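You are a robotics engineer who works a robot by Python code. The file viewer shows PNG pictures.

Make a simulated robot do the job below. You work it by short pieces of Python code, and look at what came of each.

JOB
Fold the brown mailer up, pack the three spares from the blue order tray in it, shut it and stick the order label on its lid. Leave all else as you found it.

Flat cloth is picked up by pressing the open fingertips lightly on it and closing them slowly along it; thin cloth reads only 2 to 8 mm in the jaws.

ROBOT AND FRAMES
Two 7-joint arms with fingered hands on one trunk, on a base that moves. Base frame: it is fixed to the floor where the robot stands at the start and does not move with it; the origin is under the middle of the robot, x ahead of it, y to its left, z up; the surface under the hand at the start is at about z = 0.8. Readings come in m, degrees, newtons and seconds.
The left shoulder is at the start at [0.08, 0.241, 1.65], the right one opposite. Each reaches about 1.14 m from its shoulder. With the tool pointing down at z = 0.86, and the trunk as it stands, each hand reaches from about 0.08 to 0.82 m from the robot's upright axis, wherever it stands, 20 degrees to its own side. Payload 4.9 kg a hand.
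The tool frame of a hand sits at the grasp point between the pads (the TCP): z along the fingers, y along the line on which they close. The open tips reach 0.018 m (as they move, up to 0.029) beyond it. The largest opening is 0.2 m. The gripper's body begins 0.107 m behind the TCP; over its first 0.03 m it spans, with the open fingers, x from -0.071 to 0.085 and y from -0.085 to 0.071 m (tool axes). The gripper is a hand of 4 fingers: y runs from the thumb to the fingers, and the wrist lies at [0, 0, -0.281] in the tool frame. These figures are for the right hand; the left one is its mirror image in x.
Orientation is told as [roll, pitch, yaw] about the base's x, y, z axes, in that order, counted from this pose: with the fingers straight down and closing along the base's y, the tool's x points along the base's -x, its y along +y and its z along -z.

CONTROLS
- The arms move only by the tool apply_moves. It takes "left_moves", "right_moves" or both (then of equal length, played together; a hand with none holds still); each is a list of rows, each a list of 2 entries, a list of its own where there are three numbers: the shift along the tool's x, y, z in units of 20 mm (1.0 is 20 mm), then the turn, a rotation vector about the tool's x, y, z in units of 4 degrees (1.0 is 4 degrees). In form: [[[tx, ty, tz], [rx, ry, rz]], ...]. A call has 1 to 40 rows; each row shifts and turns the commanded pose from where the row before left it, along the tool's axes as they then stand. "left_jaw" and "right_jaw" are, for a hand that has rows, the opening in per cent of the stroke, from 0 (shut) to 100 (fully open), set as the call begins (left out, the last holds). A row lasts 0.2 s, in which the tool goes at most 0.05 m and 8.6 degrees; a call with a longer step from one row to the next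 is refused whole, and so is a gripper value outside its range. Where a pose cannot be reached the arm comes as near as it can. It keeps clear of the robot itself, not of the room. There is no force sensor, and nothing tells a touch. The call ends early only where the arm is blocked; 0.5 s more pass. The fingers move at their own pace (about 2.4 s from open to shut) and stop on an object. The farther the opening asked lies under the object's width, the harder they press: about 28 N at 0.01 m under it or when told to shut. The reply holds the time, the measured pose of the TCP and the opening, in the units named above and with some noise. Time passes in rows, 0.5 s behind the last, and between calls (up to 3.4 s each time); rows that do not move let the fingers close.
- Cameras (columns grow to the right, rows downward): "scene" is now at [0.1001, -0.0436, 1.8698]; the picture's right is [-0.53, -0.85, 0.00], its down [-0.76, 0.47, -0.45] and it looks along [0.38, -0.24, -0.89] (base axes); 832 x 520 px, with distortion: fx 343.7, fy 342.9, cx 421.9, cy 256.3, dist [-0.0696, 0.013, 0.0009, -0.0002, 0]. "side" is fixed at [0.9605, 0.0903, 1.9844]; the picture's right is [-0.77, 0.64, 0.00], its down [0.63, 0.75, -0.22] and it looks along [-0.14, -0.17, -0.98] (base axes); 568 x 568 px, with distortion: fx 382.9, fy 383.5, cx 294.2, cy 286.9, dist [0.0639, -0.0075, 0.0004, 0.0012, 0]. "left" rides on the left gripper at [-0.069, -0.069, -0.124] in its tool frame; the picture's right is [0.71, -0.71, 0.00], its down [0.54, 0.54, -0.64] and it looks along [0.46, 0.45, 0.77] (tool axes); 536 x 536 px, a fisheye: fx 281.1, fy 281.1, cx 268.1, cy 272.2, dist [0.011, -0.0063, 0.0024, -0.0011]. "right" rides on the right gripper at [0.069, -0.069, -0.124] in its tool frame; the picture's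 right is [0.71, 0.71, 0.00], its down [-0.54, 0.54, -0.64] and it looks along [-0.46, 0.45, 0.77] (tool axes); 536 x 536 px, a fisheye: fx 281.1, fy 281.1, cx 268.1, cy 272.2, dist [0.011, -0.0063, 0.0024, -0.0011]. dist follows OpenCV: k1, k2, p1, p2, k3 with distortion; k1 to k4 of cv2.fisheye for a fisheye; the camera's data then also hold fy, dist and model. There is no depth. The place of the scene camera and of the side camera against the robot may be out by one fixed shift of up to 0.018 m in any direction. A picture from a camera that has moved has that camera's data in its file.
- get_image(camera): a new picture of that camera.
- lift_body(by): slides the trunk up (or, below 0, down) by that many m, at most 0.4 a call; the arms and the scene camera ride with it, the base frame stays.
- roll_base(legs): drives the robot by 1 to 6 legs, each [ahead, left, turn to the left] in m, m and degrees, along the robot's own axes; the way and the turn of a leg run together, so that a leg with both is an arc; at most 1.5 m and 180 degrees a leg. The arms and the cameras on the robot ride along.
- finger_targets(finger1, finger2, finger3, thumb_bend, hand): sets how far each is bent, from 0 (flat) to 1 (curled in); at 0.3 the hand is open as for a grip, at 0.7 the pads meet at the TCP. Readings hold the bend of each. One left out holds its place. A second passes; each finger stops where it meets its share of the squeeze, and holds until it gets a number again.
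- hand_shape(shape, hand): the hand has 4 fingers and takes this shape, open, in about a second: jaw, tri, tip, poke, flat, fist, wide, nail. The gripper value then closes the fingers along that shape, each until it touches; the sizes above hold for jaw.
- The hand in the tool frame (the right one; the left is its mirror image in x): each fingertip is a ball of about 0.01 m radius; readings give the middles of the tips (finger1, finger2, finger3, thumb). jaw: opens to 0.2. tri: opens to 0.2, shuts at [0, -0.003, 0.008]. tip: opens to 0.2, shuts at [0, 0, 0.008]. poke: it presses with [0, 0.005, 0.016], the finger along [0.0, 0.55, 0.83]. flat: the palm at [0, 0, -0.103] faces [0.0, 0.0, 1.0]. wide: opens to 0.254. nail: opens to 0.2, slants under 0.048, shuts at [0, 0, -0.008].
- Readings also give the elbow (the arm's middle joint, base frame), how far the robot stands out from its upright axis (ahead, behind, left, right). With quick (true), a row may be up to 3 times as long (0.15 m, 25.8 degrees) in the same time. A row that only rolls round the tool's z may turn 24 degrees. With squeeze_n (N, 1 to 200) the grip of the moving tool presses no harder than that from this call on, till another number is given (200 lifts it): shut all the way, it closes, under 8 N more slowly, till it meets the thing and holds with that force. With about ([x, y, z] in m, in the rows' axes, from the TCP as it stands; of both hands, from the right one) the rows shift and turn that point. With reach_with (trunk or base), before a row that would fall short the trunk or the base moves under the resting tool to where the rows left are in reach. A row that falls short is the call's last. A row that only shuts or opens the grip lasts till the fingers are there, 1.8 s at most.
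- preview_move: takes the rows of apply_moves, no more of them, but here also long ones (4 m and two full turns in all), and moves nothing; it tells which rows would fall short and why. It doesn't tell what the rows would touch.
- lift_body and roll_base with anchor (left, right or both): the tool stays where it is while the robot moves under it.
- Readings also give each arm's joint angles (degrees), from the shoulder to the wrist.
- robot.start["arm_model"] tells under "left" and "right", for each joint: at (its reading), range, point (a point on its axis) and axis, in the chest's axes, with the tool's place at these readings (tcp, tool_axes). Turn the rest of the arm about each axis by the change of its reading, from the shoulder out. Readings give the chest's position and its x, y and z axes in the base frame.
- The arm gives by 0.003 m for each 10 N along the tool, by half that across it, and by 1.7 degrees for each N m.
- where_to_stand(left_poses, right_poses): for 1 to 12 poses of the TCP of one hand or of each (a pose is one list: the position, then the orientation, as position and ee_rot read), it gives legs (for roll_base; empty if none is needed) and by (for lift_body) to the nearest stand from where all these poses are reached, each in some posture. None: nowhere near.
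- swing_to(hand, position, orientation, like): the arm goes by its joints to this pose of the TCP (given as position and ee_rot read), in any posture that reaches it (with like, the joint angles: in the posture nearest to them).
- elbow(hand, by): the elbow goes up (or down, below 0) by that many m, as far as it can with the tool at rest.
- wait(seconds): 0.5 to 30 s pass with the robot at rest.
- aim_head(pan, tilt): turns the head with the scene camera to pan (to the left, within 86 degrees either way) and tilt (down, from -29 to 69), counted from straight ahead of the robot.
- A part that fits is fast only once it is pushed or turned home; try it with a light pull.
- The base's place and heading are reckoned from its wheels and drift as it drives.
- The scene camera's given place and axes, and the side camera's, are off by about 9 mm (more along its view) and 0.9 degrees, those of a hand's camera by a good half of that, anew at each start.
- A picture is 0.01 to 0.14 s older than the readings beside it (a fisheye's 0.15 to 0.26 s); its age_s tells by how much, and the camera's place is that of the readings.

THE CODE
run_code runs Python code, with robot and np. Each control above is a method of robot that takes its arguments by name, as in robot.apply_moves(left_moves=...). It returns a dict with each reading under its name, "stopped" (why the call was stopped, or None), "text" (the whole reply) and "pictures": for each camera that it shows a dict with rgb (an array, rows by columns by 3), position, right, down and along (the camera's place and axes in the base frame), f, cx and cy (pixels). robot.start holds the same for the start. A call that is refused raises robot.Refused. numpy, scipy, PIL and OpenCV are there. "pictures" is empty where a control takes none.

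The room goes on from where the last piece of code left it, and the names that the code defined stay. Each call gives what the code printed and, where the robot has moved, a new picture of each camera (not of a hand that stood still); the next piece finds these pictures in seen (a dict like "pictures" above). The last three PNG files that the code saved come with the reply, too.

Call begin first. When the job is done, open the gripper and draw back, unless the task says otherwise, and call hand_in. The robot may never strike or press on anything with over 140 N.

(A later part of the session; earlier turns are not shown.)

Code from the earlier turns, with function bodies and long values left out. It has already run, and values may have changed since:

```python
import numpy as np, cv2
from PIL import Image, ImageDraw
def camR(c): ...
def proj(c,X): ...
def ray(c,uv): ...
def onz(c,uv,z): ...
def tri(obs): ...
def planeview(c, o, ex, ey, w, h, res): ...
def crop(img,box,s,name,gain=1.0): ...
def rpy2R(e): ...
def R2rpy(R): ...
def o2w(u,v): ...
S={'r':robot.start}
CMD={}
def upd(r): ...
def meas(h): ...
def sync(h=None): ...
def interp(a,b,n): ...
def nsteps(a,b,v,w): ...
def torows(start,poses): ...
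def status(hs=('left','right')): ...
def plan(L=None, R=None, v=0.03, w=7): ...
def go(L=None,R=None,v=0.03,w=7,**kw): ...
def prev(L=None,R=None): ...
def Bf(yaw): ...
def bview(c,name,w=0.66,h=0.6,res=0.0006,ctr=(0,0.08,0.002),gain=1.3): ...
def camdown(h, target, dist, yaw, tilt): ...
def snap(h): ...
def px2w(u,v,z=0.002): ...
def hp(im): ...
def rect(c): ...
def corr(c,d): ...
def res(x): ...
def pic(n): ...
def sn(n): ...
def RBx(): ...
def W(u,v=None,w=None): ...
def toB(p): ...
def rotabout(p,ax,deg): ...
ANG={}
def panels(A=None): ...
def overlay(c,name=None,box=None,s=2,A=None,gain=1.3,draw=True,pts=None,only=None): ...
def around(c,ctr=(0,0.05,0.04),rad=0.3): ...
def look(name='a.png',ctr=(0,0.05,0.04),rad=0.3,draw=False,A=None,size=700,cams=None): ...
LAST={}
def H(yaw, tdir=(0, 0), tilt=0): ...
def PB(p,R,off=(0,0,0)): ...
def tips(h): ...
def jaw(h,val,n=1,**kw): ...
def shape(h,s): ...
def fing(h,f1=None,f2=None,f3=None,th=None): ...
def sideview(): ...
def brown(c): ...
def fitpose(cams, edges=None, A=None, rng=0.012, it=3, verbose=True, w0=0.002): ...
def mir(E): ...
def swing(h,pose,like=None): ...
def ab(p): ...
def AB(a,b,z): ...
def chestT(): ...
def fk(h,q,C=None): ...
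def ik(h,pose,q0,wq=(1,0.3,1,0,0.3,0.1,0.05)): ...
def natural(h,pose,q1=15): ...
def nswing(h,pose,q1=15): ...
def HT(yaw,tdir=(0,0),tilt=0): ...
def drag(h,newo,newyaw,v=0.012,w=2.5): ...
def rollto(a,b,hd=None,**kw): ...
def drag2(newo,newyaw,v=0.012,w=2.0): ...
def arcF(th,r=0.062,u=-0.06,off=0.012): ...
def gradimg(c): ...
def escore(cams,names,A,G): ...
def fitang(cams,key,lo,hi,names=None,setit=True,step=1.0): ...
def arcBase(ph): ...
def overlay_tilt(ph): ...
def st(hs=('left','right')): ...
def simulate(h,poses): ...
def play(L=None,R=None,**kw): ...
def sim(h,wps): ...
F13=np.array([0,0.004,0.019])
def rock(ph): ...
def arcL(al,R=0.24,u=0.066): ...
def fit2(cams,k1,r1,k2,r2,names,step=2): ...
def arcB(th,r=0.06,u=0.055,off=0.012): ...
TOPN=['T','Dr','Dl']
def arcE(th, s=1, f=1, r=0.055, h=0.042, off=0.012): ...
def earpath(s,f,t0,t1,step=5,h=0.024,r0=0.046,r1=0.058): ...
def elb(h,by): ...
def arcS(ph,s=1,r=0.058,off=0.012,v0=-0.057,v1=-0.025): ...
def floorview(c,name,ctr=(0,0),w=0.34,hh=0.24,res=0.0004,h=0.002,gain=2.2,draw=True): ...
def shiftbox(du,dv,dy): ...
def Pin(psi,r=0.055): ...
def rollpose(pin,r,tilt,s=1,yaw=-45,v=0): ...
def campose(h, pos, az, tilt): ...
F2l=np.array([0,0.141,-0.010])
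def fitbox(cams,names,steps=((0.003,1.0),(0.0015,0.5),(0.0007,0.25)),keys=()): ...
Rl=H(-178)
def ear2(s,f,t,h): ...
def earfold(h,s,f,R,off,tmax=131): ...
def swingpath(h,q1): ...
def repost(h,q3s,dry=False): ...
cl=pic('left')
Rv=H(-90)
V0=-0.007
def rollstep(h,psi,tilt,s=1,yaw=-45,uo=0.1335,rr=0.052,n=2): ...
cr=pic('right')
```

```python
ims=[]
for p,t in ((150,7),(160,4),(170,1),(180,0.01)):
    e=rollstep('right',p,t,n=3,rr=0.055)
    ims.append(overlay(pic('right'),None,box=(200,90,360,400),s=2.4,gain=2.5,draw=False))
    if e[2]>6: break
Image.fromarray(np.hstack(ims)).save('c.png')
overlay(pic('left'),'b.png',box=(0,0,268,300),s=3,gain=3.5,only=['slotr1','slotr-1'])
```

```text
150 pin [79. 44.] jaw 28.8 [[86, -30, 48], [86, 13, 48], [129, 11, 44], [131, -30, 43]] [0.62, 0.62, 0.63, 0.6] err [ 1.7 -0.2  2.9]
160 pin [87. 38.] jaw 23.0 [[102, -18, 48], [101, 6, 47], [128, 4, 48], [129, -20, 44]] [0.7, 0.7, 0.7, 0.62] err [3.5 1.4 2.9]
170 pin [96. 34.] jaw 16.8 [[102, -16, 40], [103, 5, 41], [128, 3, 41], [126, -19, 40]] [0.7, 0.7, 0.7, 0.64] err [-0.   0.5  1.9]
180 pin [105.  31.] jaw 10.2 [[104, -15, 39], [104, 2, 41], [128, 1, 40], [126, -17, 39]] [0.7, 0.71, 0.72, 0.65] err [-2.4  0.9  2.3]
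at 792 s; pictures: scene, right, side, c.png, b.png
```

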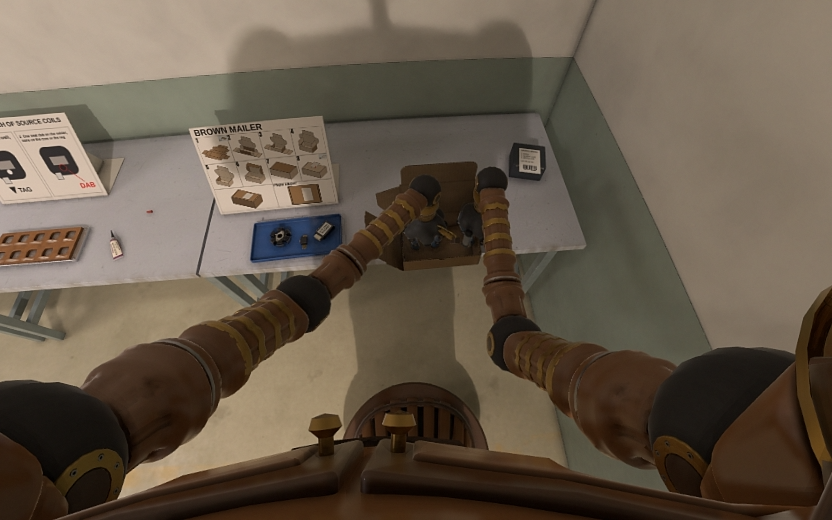

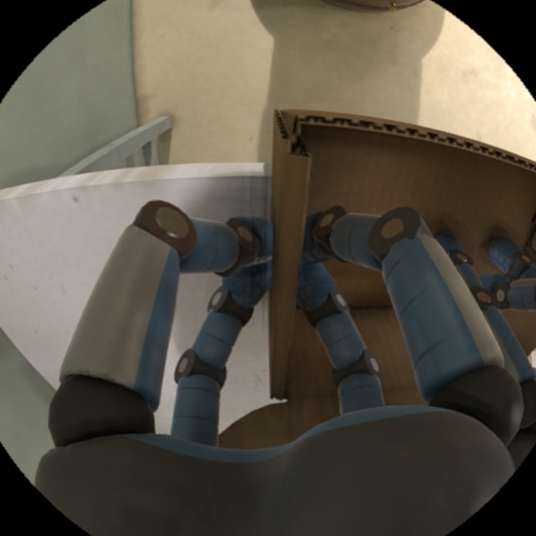

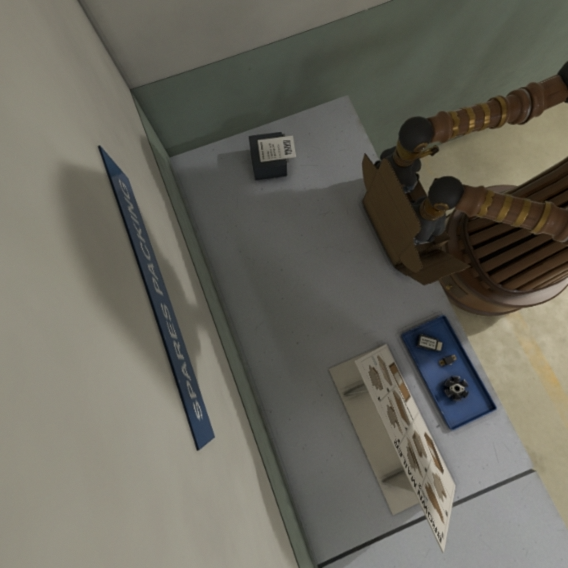

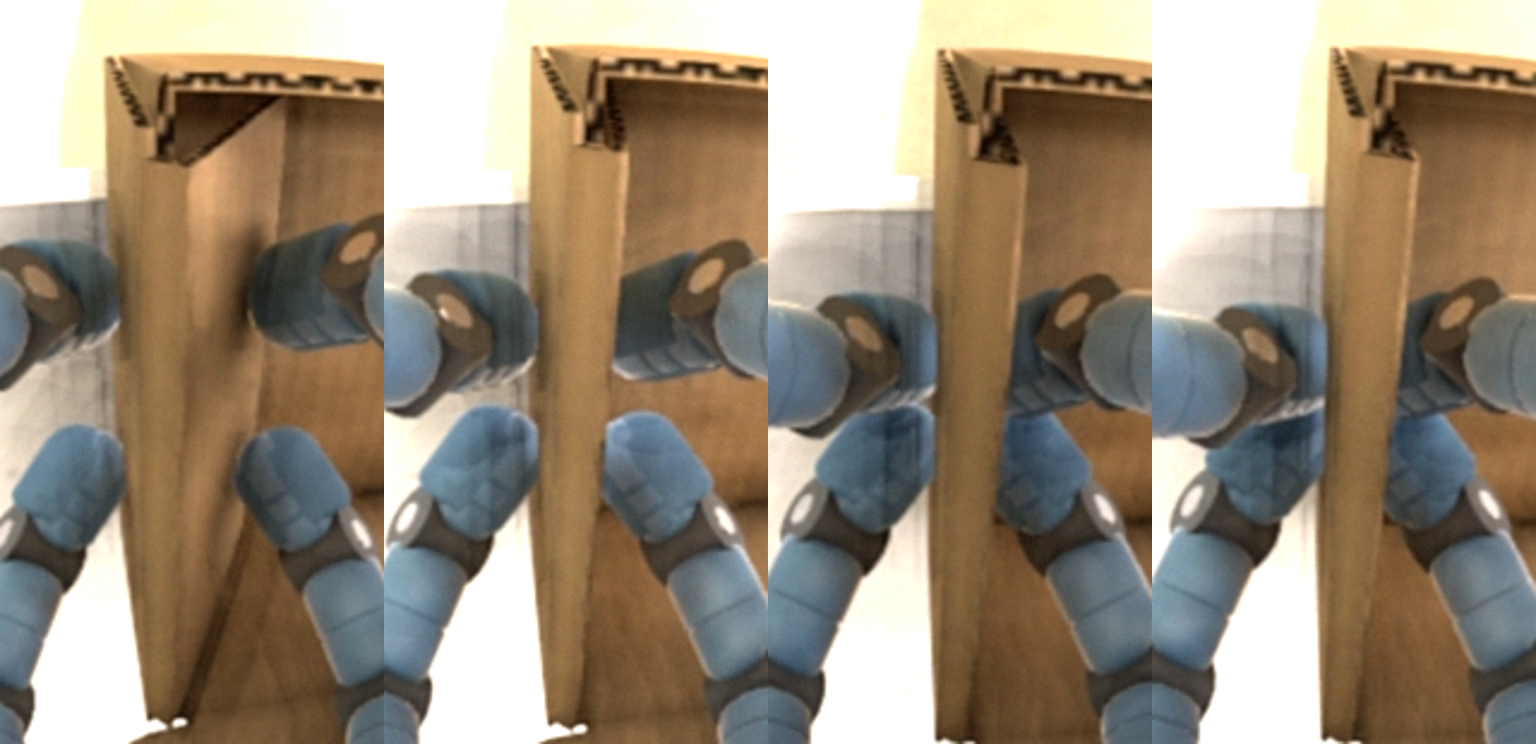

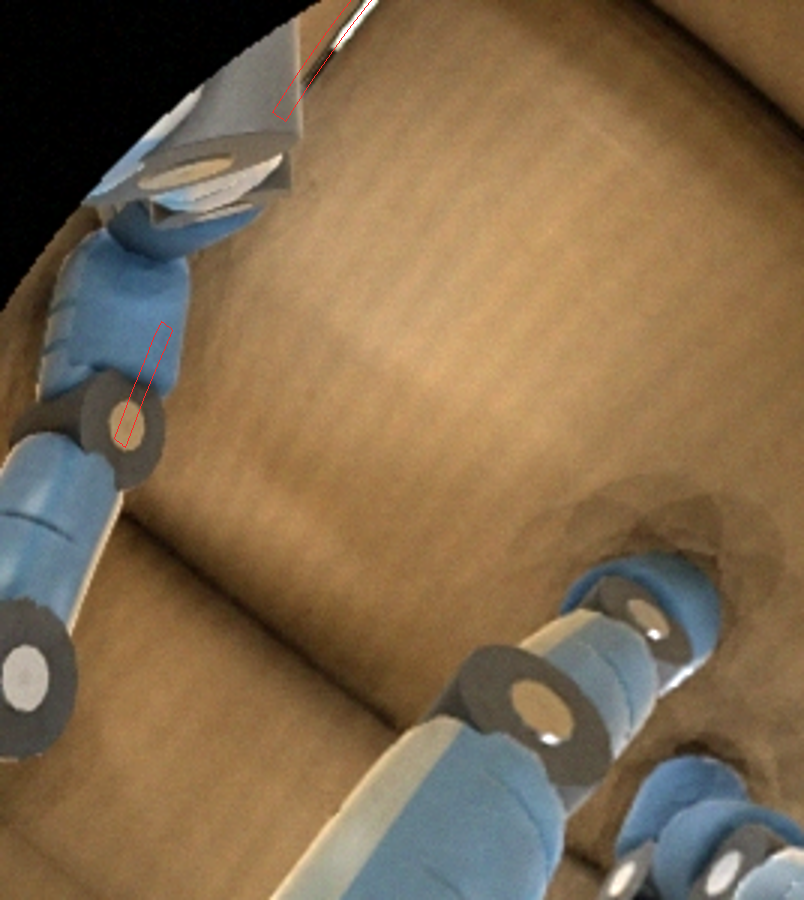

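```python
jaw('right',35,5); st()
cr=pic('right'); overlay(cr,'c.png',box=(150,60,450,420),s=2.5,gain=2.5,draw=False)
overlay(pic('left'),'b.png',box=(0,0,268,300),s=3,gain=3.5,draw=False)
```

```text
L tcpB [-0.0463 -0.0015  0.0325] err [0.7 2.5 7.5] [ 0.8 -0.7  0.1] w 0.0 q [ -6  30 -41  60  19 -83  44] elb ab [0.07 0.39 1.2 ]
   tips [[-15, 4, 14], [-46, 32, 14], [-72, 4, 14], [-47, 25, 42]] [0.57, 0.57, 0.59, 0.76]
R tcpB [ 0.1185 -0.0065  0.0388] err [-0.8  0.5 -0.2] [ 0.1  0.1 -0. ] w 0.0693 q [-14  17  17  76  -5 -92 -52] elb ab [-0.03 -0.02  1.15]
   tips [[87, -37, 31], [89, 24, 31], [150, 25, 31], [149, -38, 30]] [0.56, 0.57, 0.56, 0.56]
at 795 s; pictures: scene, right, left, side, c.png, b.png
```

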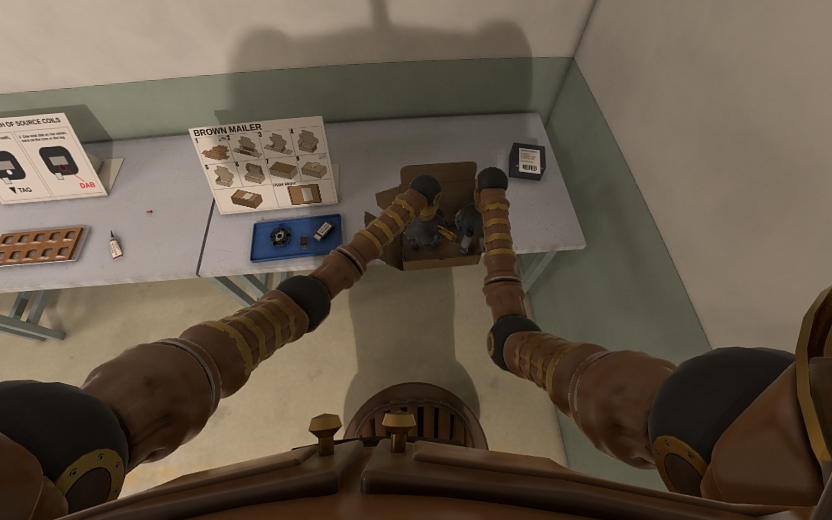

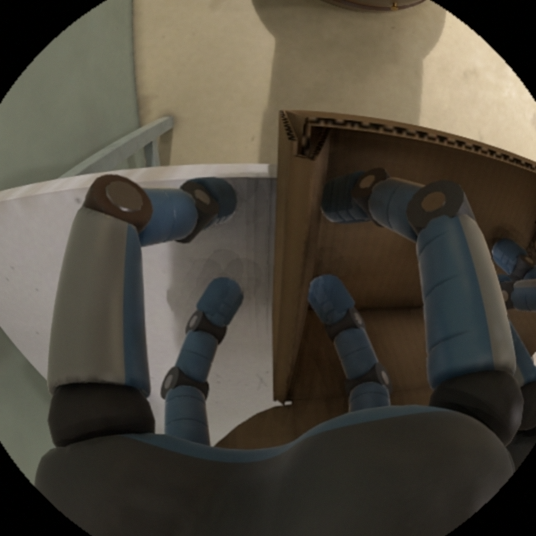

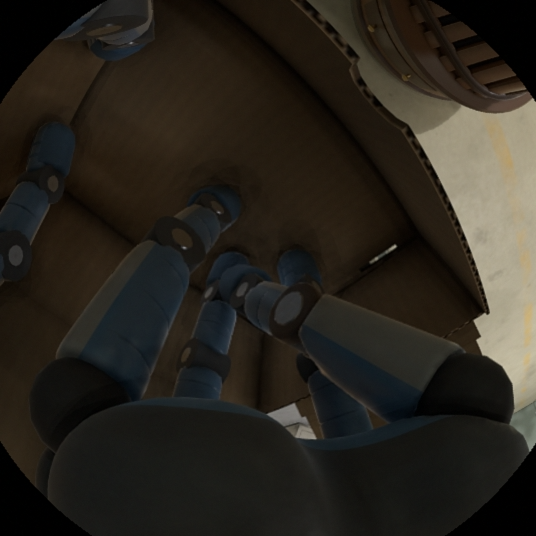

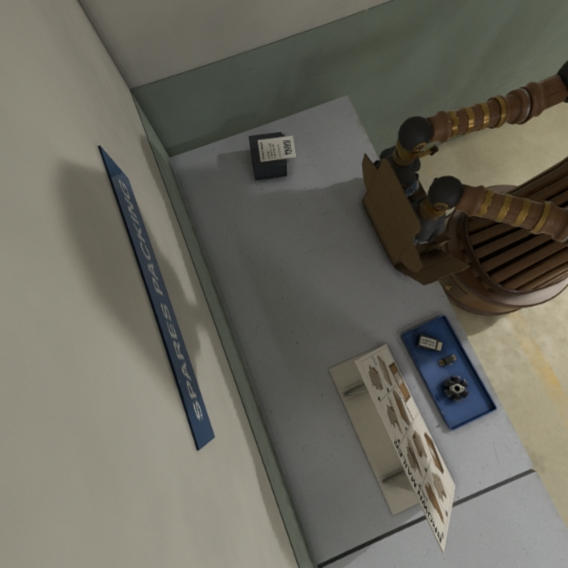

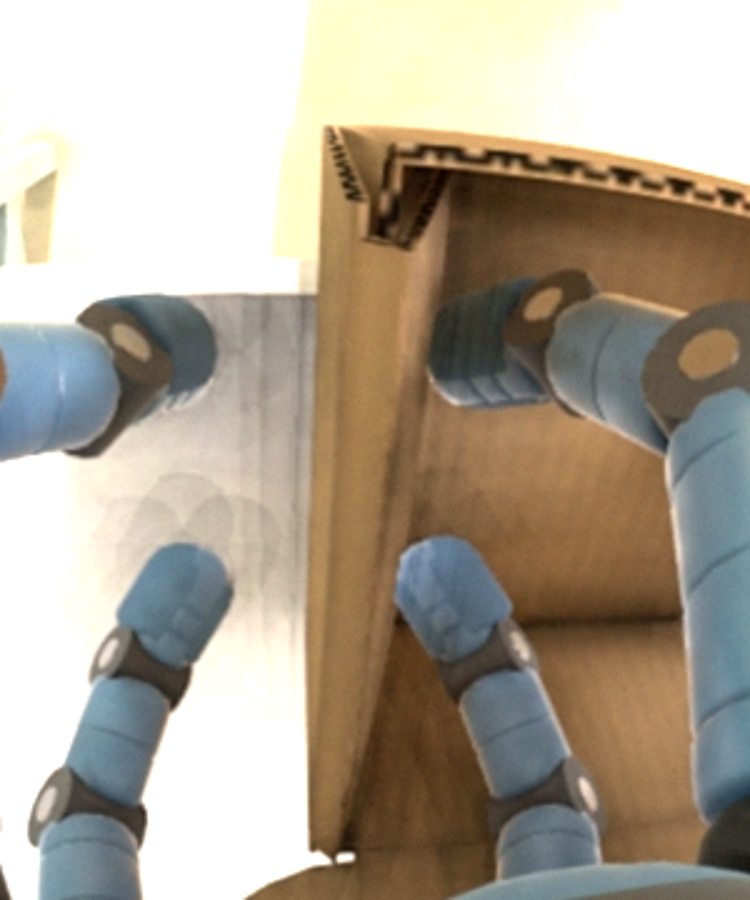

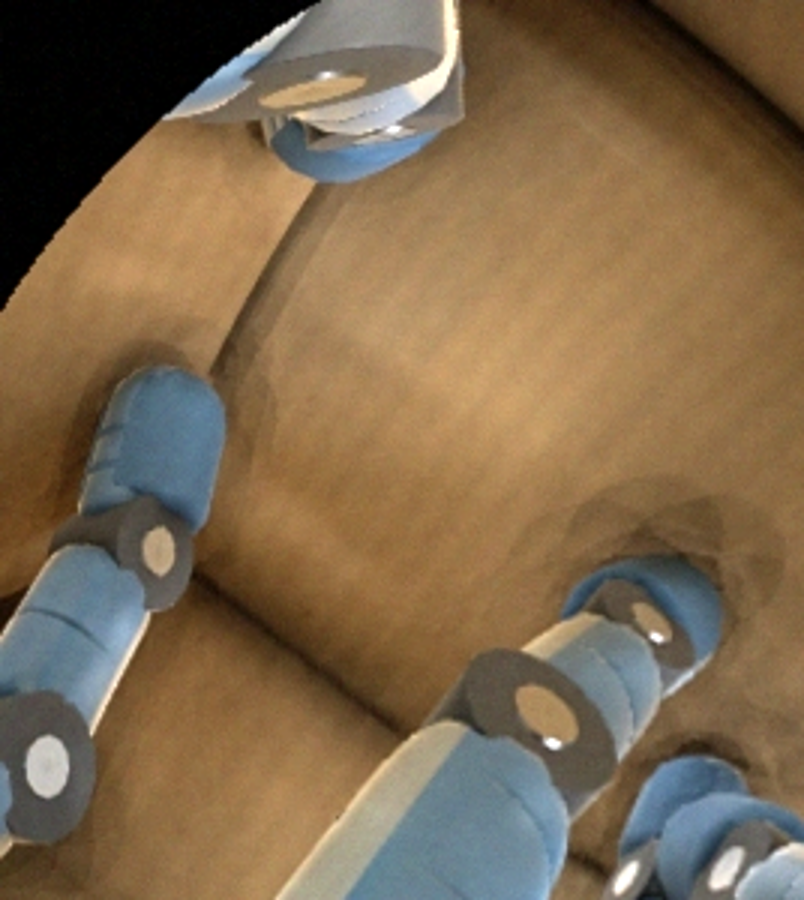

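```python
jaw('right',55,4); st(['right'])
cr=pic('right'); overlay(cr,'c.png',box=(150,60,450,420),s=2.5,gain=2.5,draw=False)
cl=pic('left'); overlay(cl,'b.png',box=(0,0,268,300),s=3,gain=3.5,draw=False)
look('a.png',ctr=(0.08,0.0,0.06),rad=0.16)
```

```text
R tcpB [ 0.1186 -0.0067  0.0391] err [-0.6  0.3  0.1] [ 0.1  0.1 -0. ] w 0.11 q [-14  17  17  75  -5 -92 -52] elb ab [-0.03 -0.02  1.15]
   tips [[72, -51, 32], [73, 39, 30], [164, 38, 31], [163, -52, 31]] [0.48, 0.48, 0.48, 0.48]
at 796 s; pictures: scene, right, side, c.png, b.png, a.png
```

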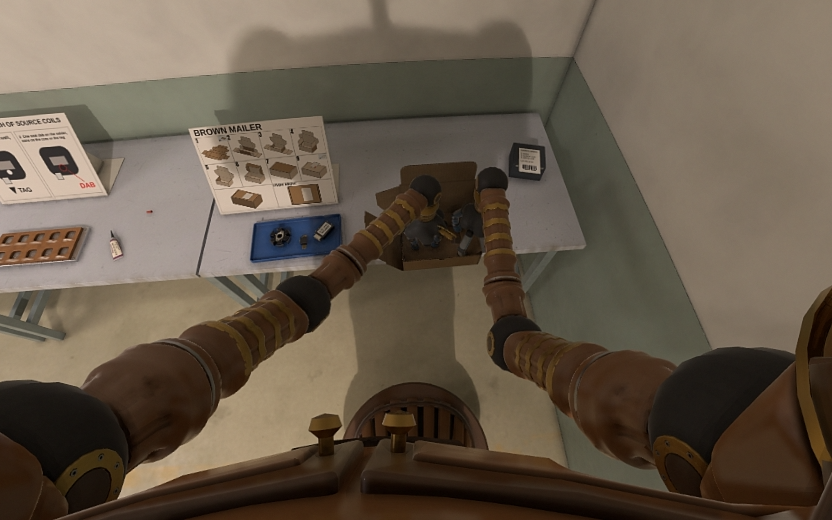

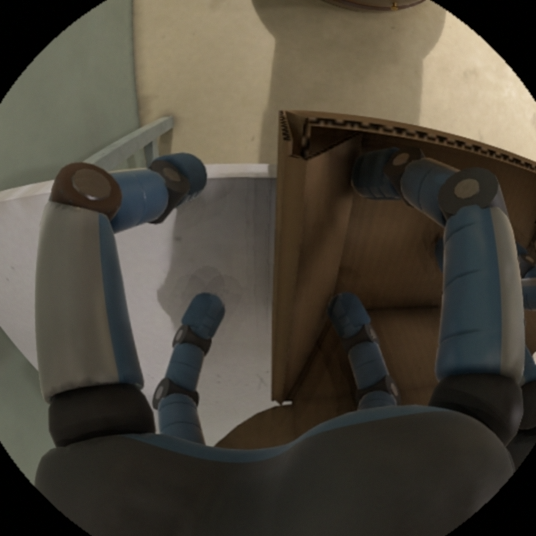

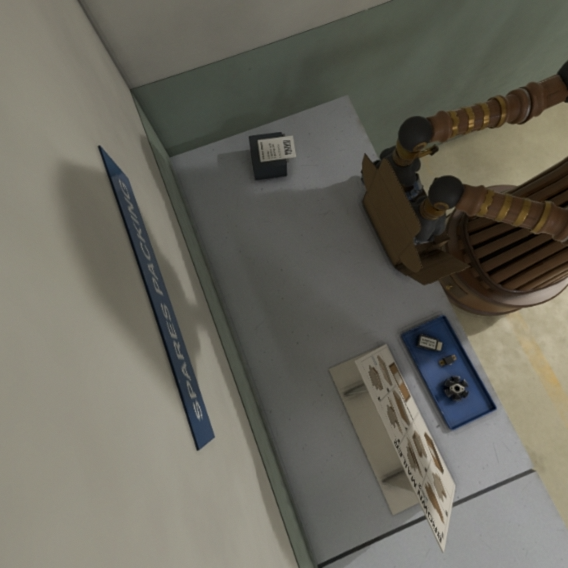

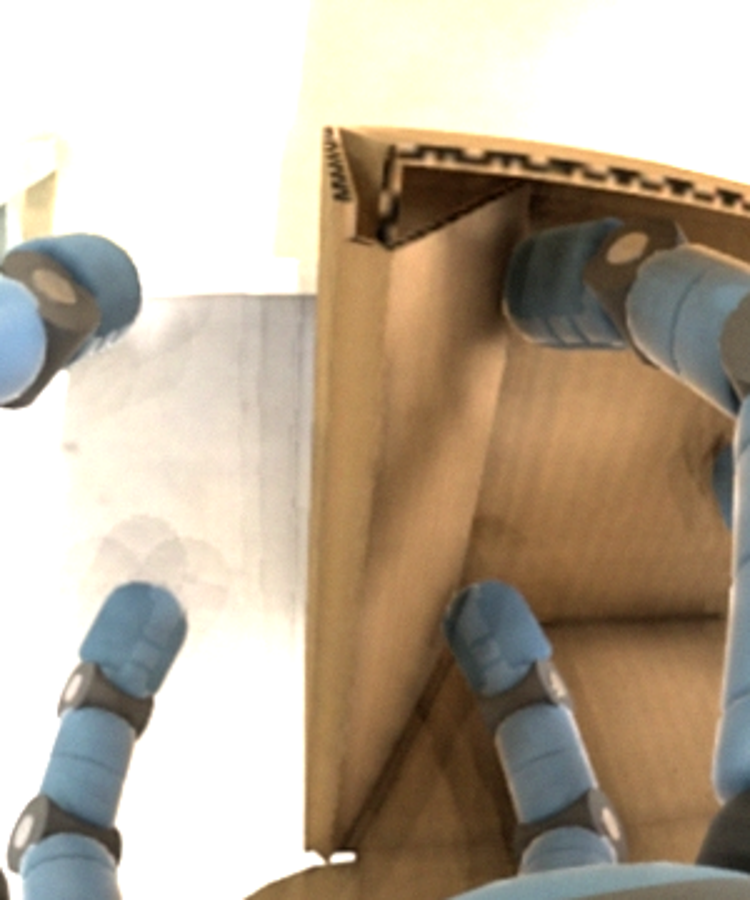

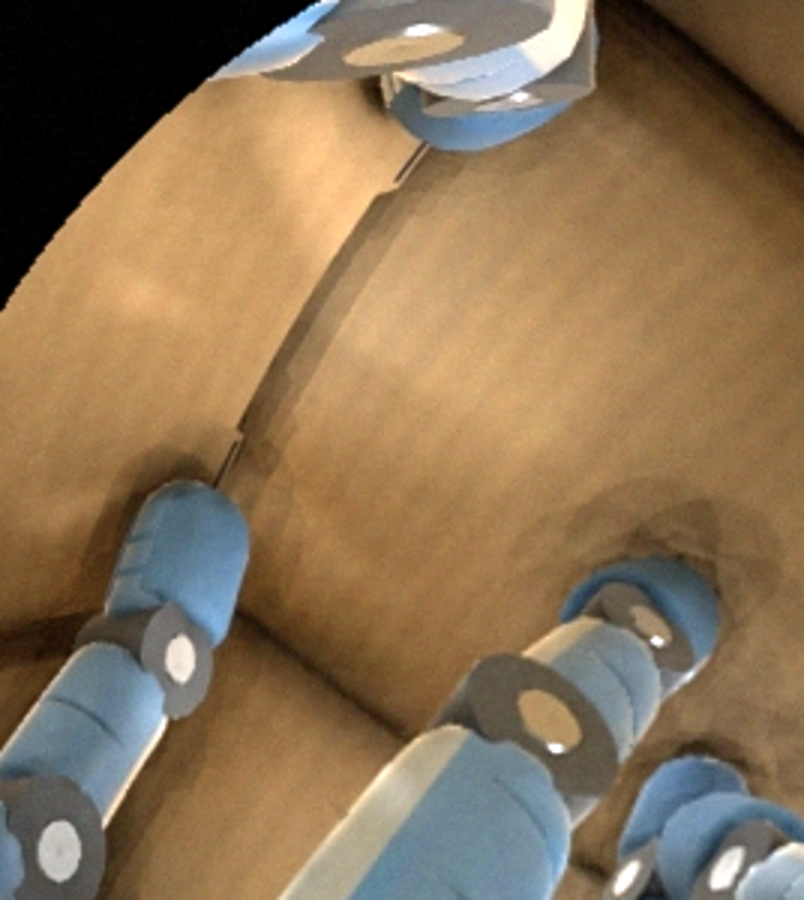

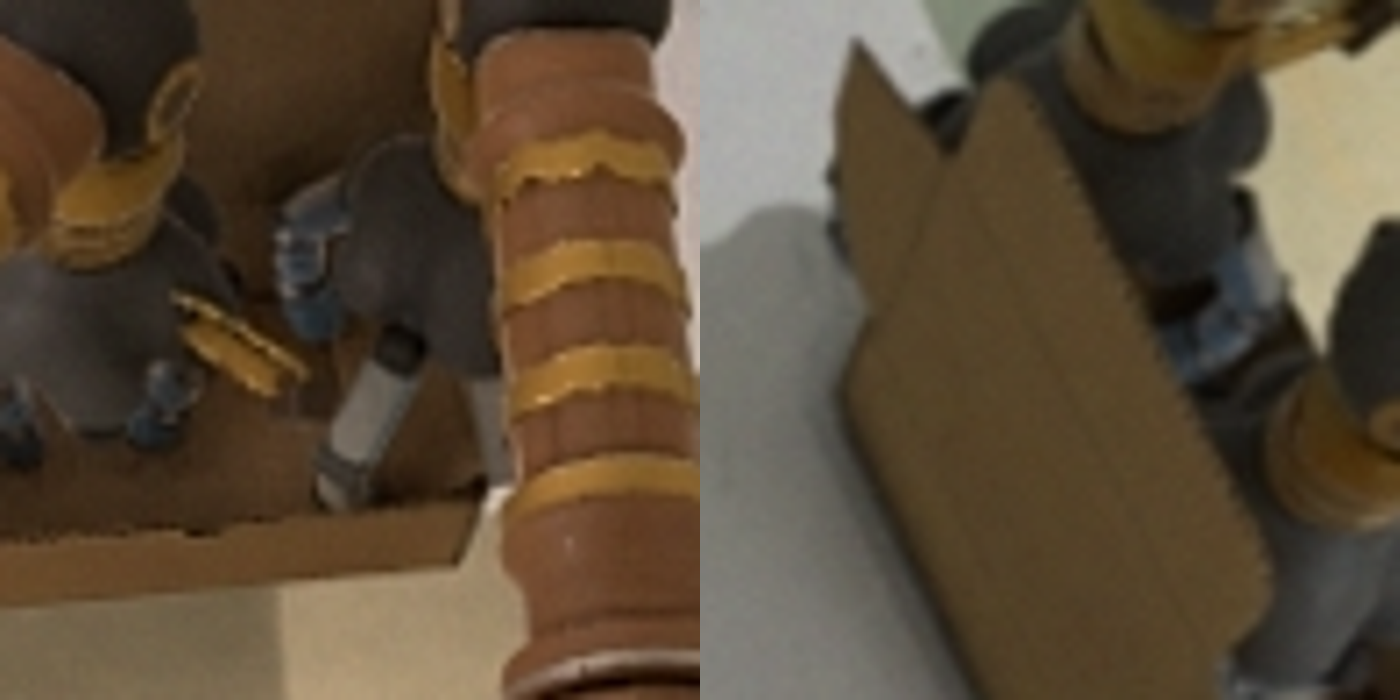

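```python
shiftbox(-0.003,0,0)
go(R=[rollpose((0.068,0.06),0.065,3,v=V0),rollpose((0.070,0.125),0.065,12,v=V0)],v=0.012)
cl=pic('left'); cr=pic('right')
overlay(cl,'b.png',box=(0,0,268,300),s=3,gain=3.5,only=['slotr1','slotr-1'])
go(R=[rollpose((0.122,0.125),0.018,28,v=V0)],right_jaw=8); jaw('right',8,3)
go(R=[rollpose((0.122,0.105),0.018,28,v=V0),rollpose((0.113,0.104),0.018,28,v=V0)],v=0.005); st(['right'])
ANG.update(Sr=90,Ir=150)
overlay(pic('right'),'c.png',box=(180,70,420,380),s=3,gain=2.2,only=['Sr','Ir'])
```

```text
{'o': array([ 0.39694631, -0.05234381,  0.8       ]), 'yaw': np.float64(-16.1521185528686)} [0.39382011 0.072194   0.8       ]
R tcpB [ 0.1295 -0.0092  0.107 ] err [ 1.5 -2.2  1.9] [ 0.4 -0.1  0.1] w 0.0155 q [  -7   21   27   76   17 -105  -64] elb ab [ 0.   -0.04  1.16]
   tips [[115, -22, 106], [114, 4, 106], [137, 3, 94], [136, -22, 94]] [0.67, 0.67, 0.67, 0.67]
at 803 s; pictures: scene, right, left, side, b.png, c.png
```

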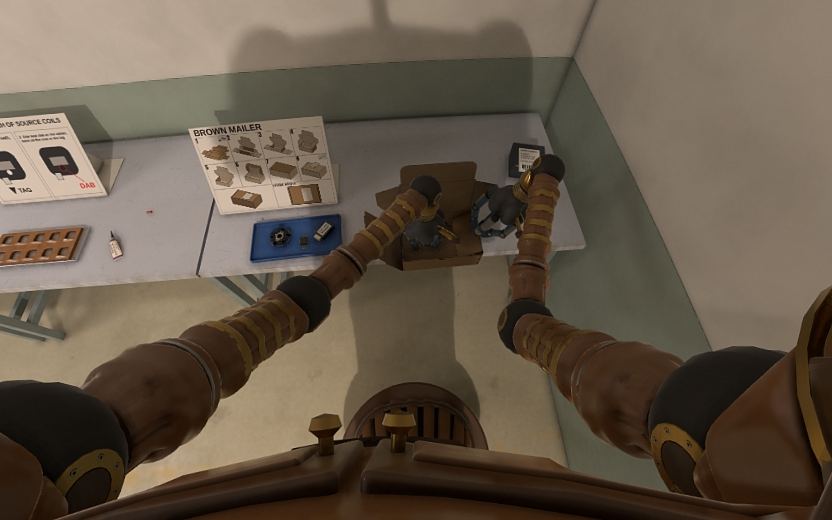

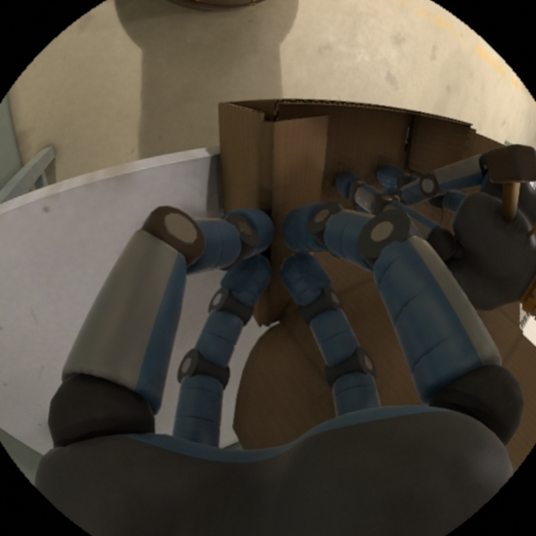

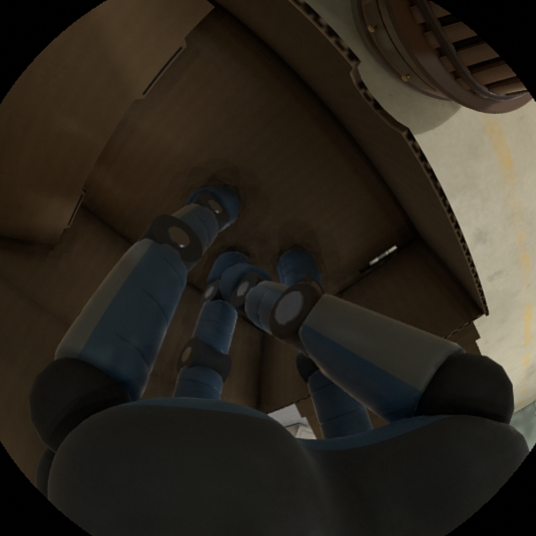

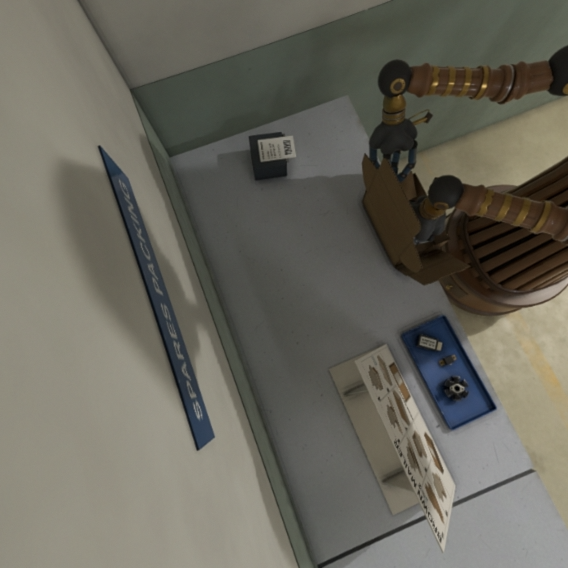

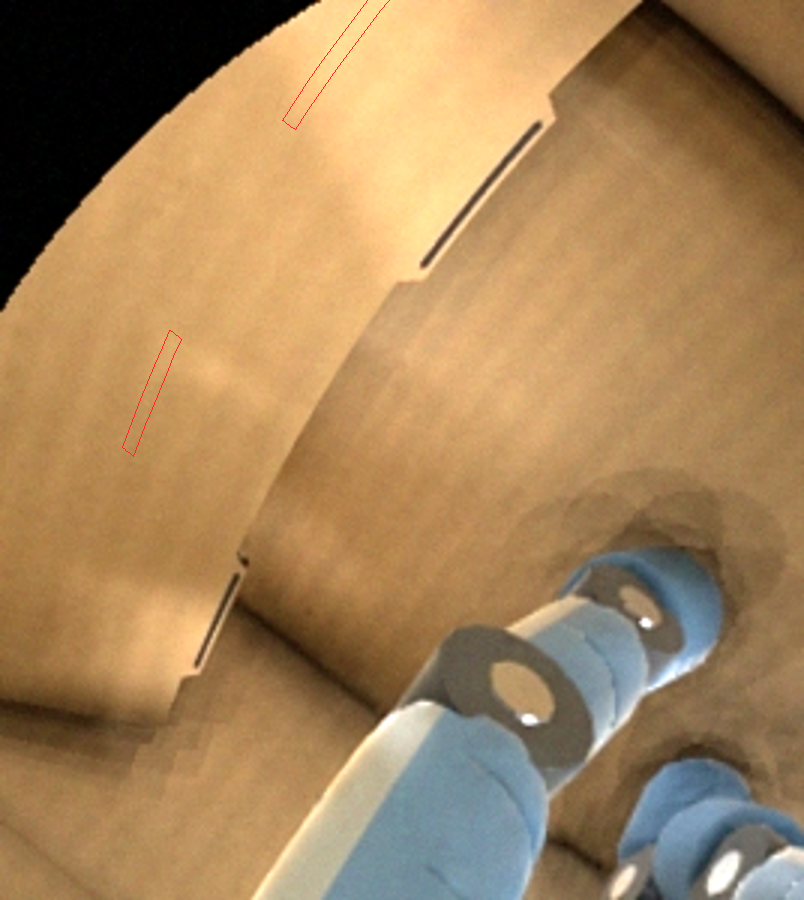

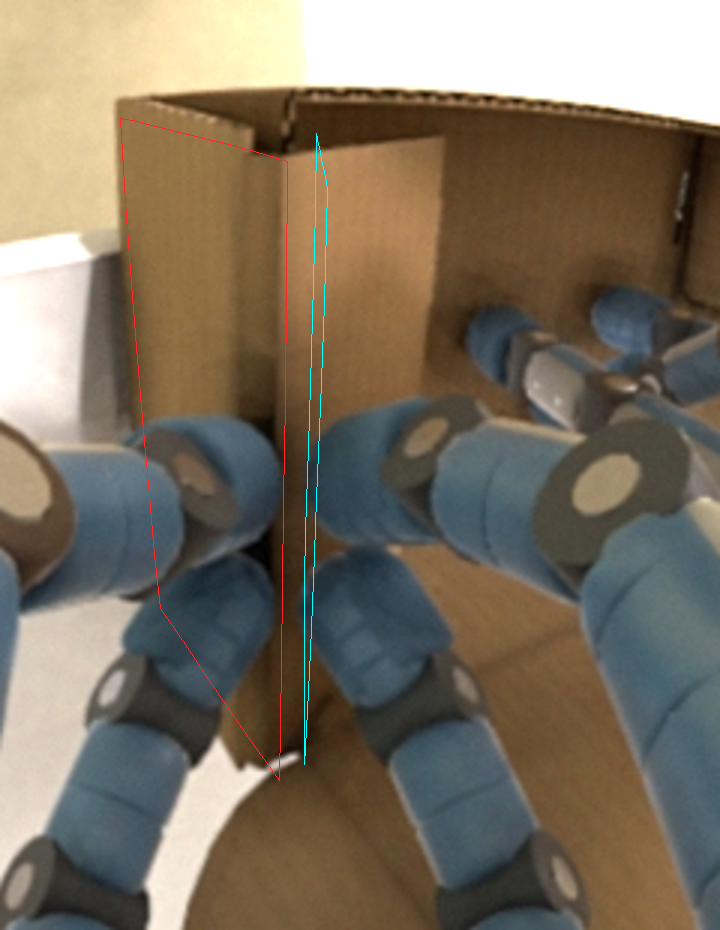

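```python
go(R=[rollpose((0.128,0.106),0.018,28,v=V0),rollpose((0.127,0.100),0.018,30,v=V0),rollpose((0.113,0.100),0.018,30,v=V0)],v=0.004)
ims=[];im2=[]
for uu,hh_ in ((0.113,0.096),(0.113,0.092),(0.1135,0.088),(0.114,0.084)):
    go(R=[rollpose((uu,hh_),0.018,28,v=V0)],v=0.003); st(['right'])
    cr=pic('right'); cl=pic('left'); fitang([cl],'Ir',110,190,['Ir'],step=2)
    ims.append(overlay(cr,None,box=(200,80,380,360),s=2.2,gain=2.2,draw=False)); im2.append(overlay(cl,None,box=(30,0,210,280),s=2.2,gain=3.2,only=['slotr1','slotr-1']))
Image.fromarray(np.vstack([np.hstack(ims),np.hstack(im2)])).save('c.png')
```

```text
R tcpB [ 0.1311 -0.0065  0.0995] err [3.1 0.5 2.4] [ 0.6  0.1 -0.4] w 0.0166 q [  -7   21   27   75   17 -104  -64] elb ab [ 0.   -0.04  1.16]
   tips [[115, -19, 98], [116, 5, 98], [138, 6, 87], [138, -19, 87]] [0.66, 0.67, 0.67, 0.67]
Ir [(138.0, 20.8), (190.0, 2.6)] med 2.1
R tcpB [ 0.1307 -0.0073  0.0989] err [ 2.7 -0.3  5.8] [ 0.7  0.2 -0.3] w 0.016 q [  -7   21   27   75   17 -103  -64] elb ab [ 0.   -0.04  1.16]
   tips [[114, -20, 97], [116, 4, 98], [138, 5, 86], [137, -20, 86]] [0.66, 0.67, 0.67, 0.67]
Ir [(152.0, 23.3), (110.0, 2.7), (190.0, 2.6)] med 1.6
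R tcpB [ 0.1298 -0.006   0.0958] err [1.3 1.  6.7] [ 0.8  0.5 -0.5] w 0.0165 q [  -6   21   27   74   18 -103  -65] elb ab [ 0.   -0.04  1.16]
   tips [[114, -19, 94], [115, 4, 96], [137, 7, 83], [136, -18, 83]] [0.66, 0.67, 0.67, 0.67]
Ir [(166.0, 18.4), (190.0, 2.5), (112.0, 2.1)] med 1.7
R tcpB [ 0.1317 -0.0046  0.0966] err [ 2.7  2.4 11.5] [ 1.   0.7 -0.4] w 0.0161 q [  -6   21   27   74   18 -103  -65] elb ab [ 0.   -0.04  1.16]
   tips [[116, -18, 95], [117, 6, 97], [139, 8, 84], [138, -17, 83]] [0.66, 0.68, 0.67, 0.67]
Ir [(168.0, 21.7), (190.0, 2.8), (120.0, 2.4)] med 1.3
at 809 s; pictures: scene, right, side, c.png
```

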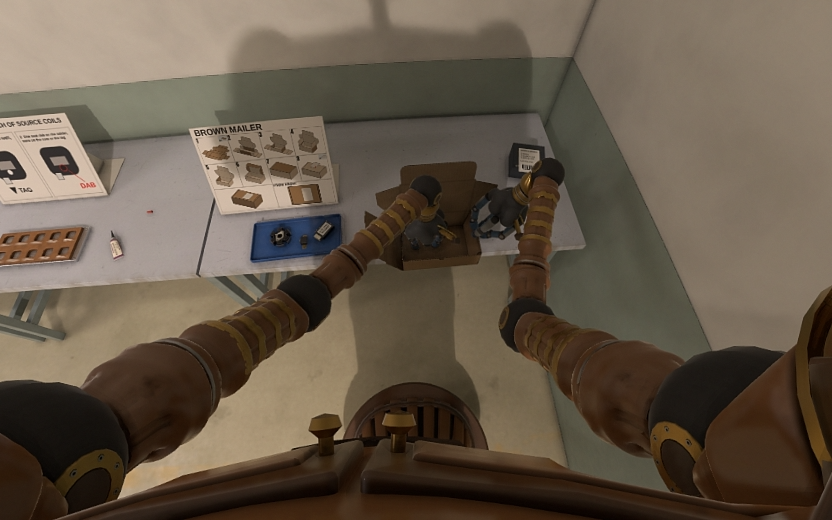

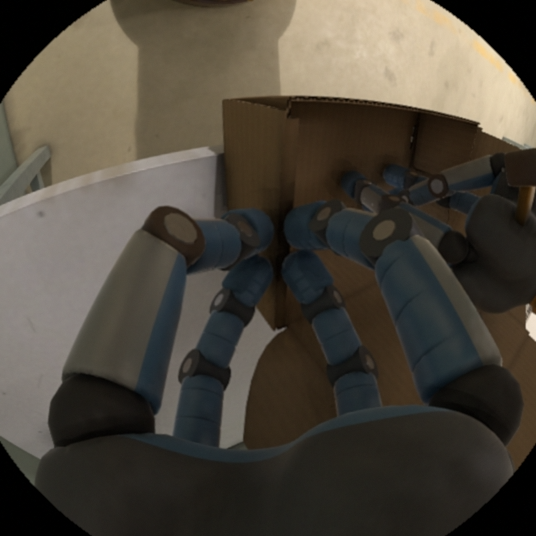

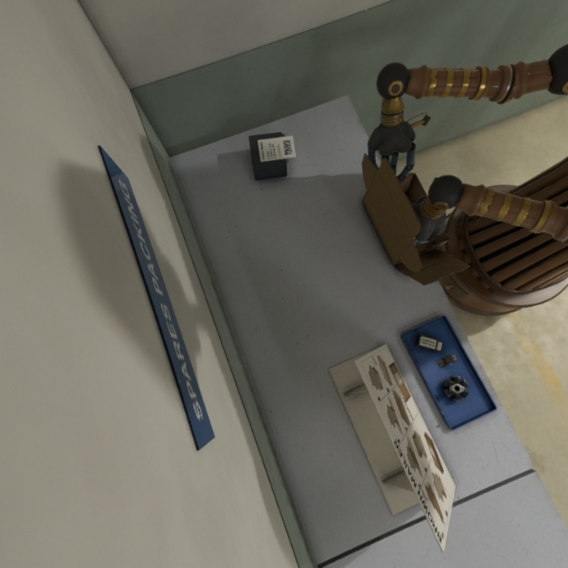

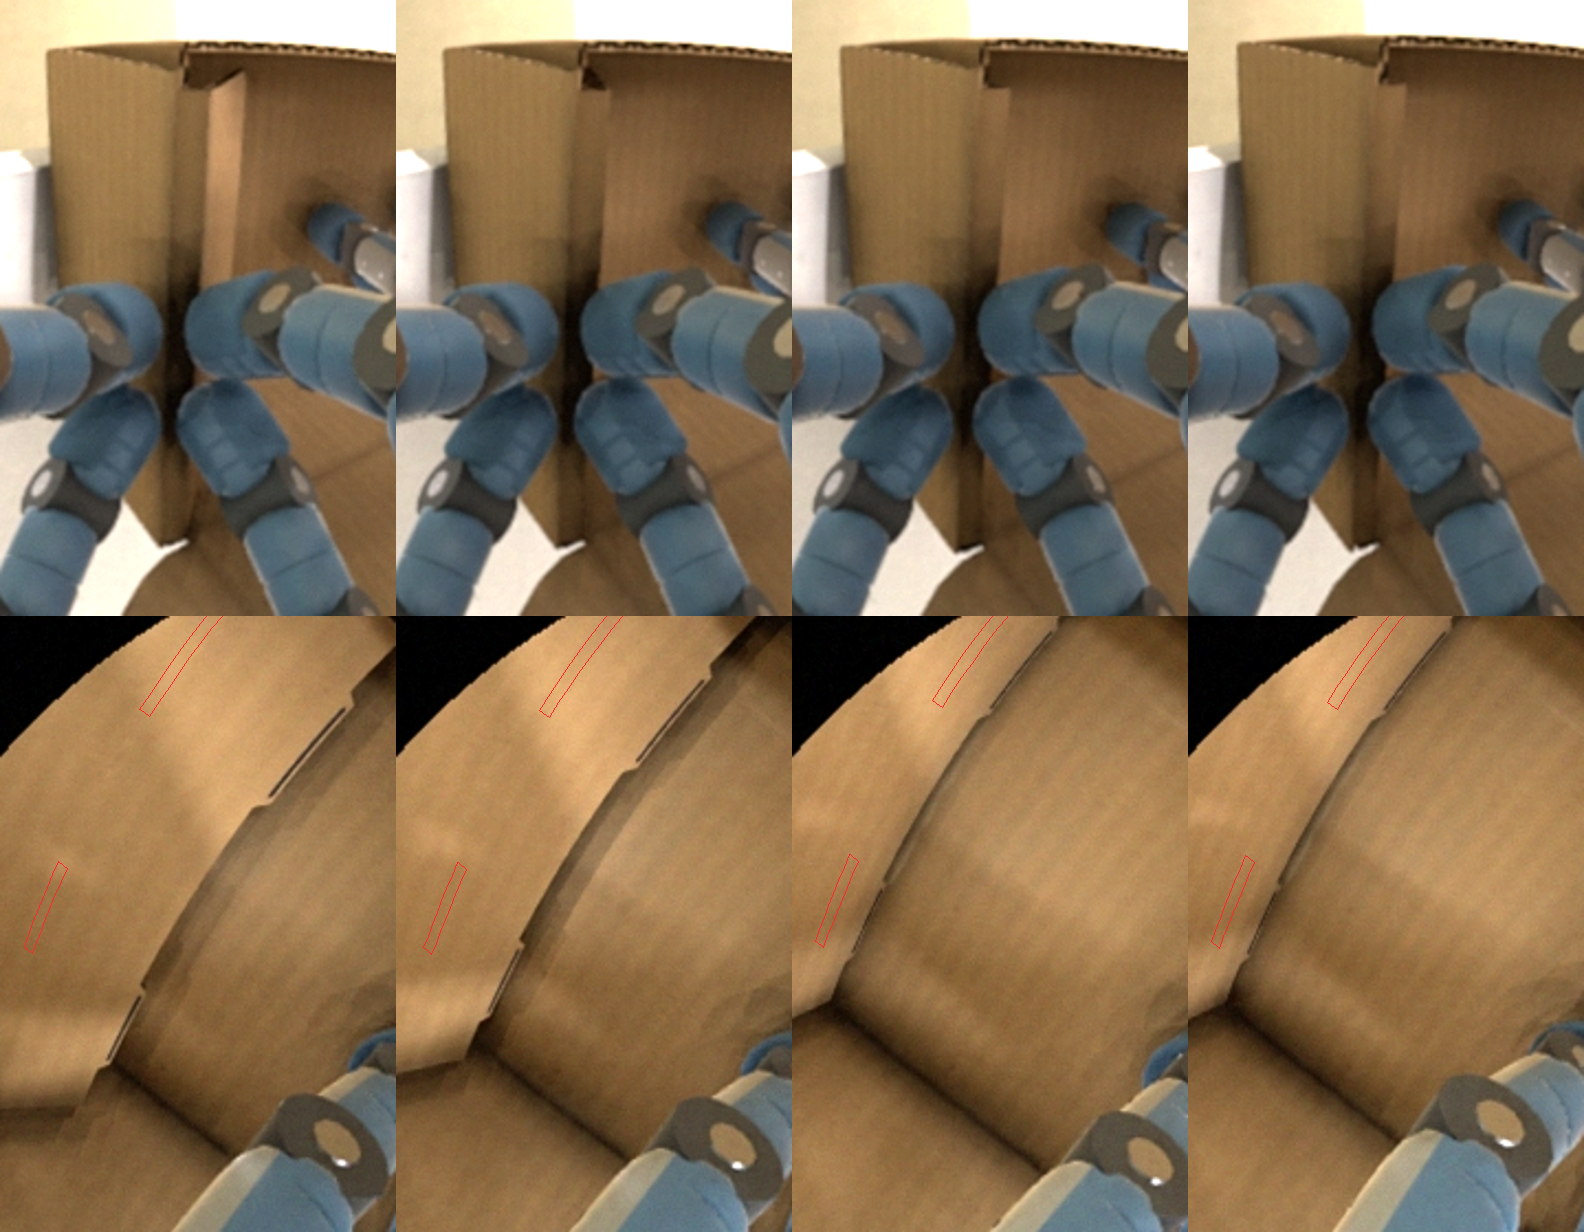

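```python
go(R=[rollpose((0.113,0.0895),0.018,28,v=V0)],v=0.003)
LD=np.array([-0.015,0.0195,0.019]); Rp=H(-135,(1,0),40)
go(L=[PB((-0.047,-0.002,0.03),Rv,F13)],v=0.01)
wp=[PB((0.0,-0.003,0.045),H(-125,(1,0),15),LD),PB((0.055,-0.003,0.046),Rp,LD)]
sim('left',wp); go(L=wp,v=0.012,w=5); st()
ims=[]
for uu in (0.085,0.095,0.102,0.107):
    go(L=[PB((uu,-0.003,0.044),Rp,LD)],v=0.004); st()
    cl=pic('left'); ims.append(overlay(cl,None,box=(30,60,260,360),s=1.8,gain=3.2,only=['slotr1','slotr-1']))
Image.fromarray(np.hstack(ims)).save('c.png')
```

```text
[ -2  28 -42  66  21 -85  35] elb [0.06 0.4  1.19] wr [0.38 0.13 1.13] 0.0
[  0  27 -43  68  23 -83  25] elb [0.06 0.41 1.18] wr [0.38 0.15 1.13] 0.0
[  2  26 -44  69  26 -81  15] elb [0.05 0.42 1.18] wr [0.38 0.16 1.13] 0.0
[  4  26 -44  70  29 -79   5] elb [0.05 0.42 1.18] wr [0.38 0.17 1.13] 0.0
[  5  24 -43  69  35 -73  -3] elb [0.04 0.43 1.17] wr [0.38 0.2  1.11] 0.0
[  6  23 -41  67  42 -67 -13] elb [0.03 0.43 1.17] wr [0.38 0.21 1.09] 0.0
[  6  23 -40  62  52 -62 -24] elb [0.03 0.43 1.17] wr [0.38 0.23 1.06] 0.0
[  6  23 -40  62  52 -62 -24] elb [0.03 0.43 1.17] wr [0.38 0.23 1.06] 0.0
L tcpB [ 0.0215 -0.008   0.0447] err [-2.6 -1.8 -0.2] [0.  0.2 0.2] w 0.0 q [  6  23 -40  63  52 -62 -24] elb ab [0.03 0.43 1.17]
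   tips [[54, -27, 47], [55, 20, 45], [22, 14, 21], [31, 11, 63]] [0.57, 0.54, 0.58, 0.76]
R tcpB [ 0.1294 -0.0062  0.0932] err [1.4 0.8 2.6] [ 0.3  0.1 -0.3] w 0.0165 q [  -7   21   27   74   17 -103  -64] elb ab [ 0.   -0.04  1.16]
   tips [[115, -19, 93], [116, 6, 93], [138, 6, 81], [136, -19, 80]] [0.67, 0.67, 0.67, 0.67]
L tcpB [ 0.0533 -0.0068  0.0399] err [-0.8 -0.6 -3. ] [0.  0.2 0.2] w 0.0 q [  2  25 -40  59  53 -58 -22] elb ab [0.04 0.42 1.18]
   tips [[85, -25, 42], [87, 21, 41], [54, 15, 17], [63, 12, 58]] [0.57, 0.54, 0.58, 0.76]
R tcpB [ 0.1295 -0.0063  0.0931] err [1.5 0.7 2.5] [ 0.3  0.1 -0.4] w 0.0164 q [  -7   21   27   74   17 -103  -64] elb ab [ 0.   -0.04  1.16]
   tips [[115, -19, 93], [116, 6, 93], [138, 6, 81], [136, -19, 80]] [0.66, 0.67, 0.67, 0.67]
L tcpB [ 0.0632 -0.0065  0.0403] err [-0.9 -0.3 -2.6] [-0.1  0.2  0.1] w 0.0 q [  0  26 -40  58  54 -58 -22] elb ab [0.05 0.41 1.18]
   tips [[95, -25, 43], [95, 21, 41], [64, 15, 17], [72, 11, 57]] [0.57, 0.54, 0.58, 0.76]
R tcpB [ 0.1295 -0.0063  0.0932] err [1.5 0.7 2.6] [ 0.2  0.1 -0.3] w 0.0157 q [  -7   21   27   74   17 -103  -64] elb ab [ 0.   -0.04  1.16]
   tips [[114, -19, 91], [114, 7, 91], [138, 6, 81], [136, -19, 80]] [0.66, 0.67, 0.67, 0.67]
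L tcpB [ 0.0703 -0.0061  0.0403] err [-0.8  0.1 -2.6] [0.1 0.1 0.4] w 0.0 q [  0  26 -40  57  54 -57 -22] elb ab [0.05 0.41 1.18]
   tips [[103, -25, 43], [103, 22, 41], [71, 16, 17], [79, 12, 57]] [0.57, 0.54, 0.58, 0.76]
R tcpB [ 0.1299 -0.0068  0.0932] err [1.9 0.2 2.6] [ 0.3  0.  -0.4] w 0.0167 q [  -7   21   27   74   17 -103  -64] elb ab [ 0.   -0.04  1.16]
   tips [[115, -20, 92], [115, 6, 92], [139, 5, 80], [136, -19, 80]] [0.67, 0.67, 0.67, 0.67]
L tcpB [ 0.0735 -0.0069  0.0409] err [-2.6 -0.7 -2. ] [-0.1  0.   0.3] w 0.1952 q [ -1  27 -40  56  54 -57 -22] elb ab [0.05 0.4  1.18]
   tips [[103, -25, 41], [103, 17, 40], [74, 15, 18], [81, 12, 60]] [0.58, 0.57, 0.58, 0.77]
R tcpB [ 0.1303 -0.0069  0.0933] err [2.3 0.1 2.7] [ 0.3 -0.1 -0.4] w 0.0161 q [  -7   21   27   74   17 -103  -64] elb ab [ 0.   -0.04  1.16]
   tips [[115, -20, 92], [116, 6, 92], [139, 5, 80], [137, -19, 80]] [0.67, 0.67, 0.66, 0.67]
at 819 s; pictures: scene, right, left, side, c.png
```

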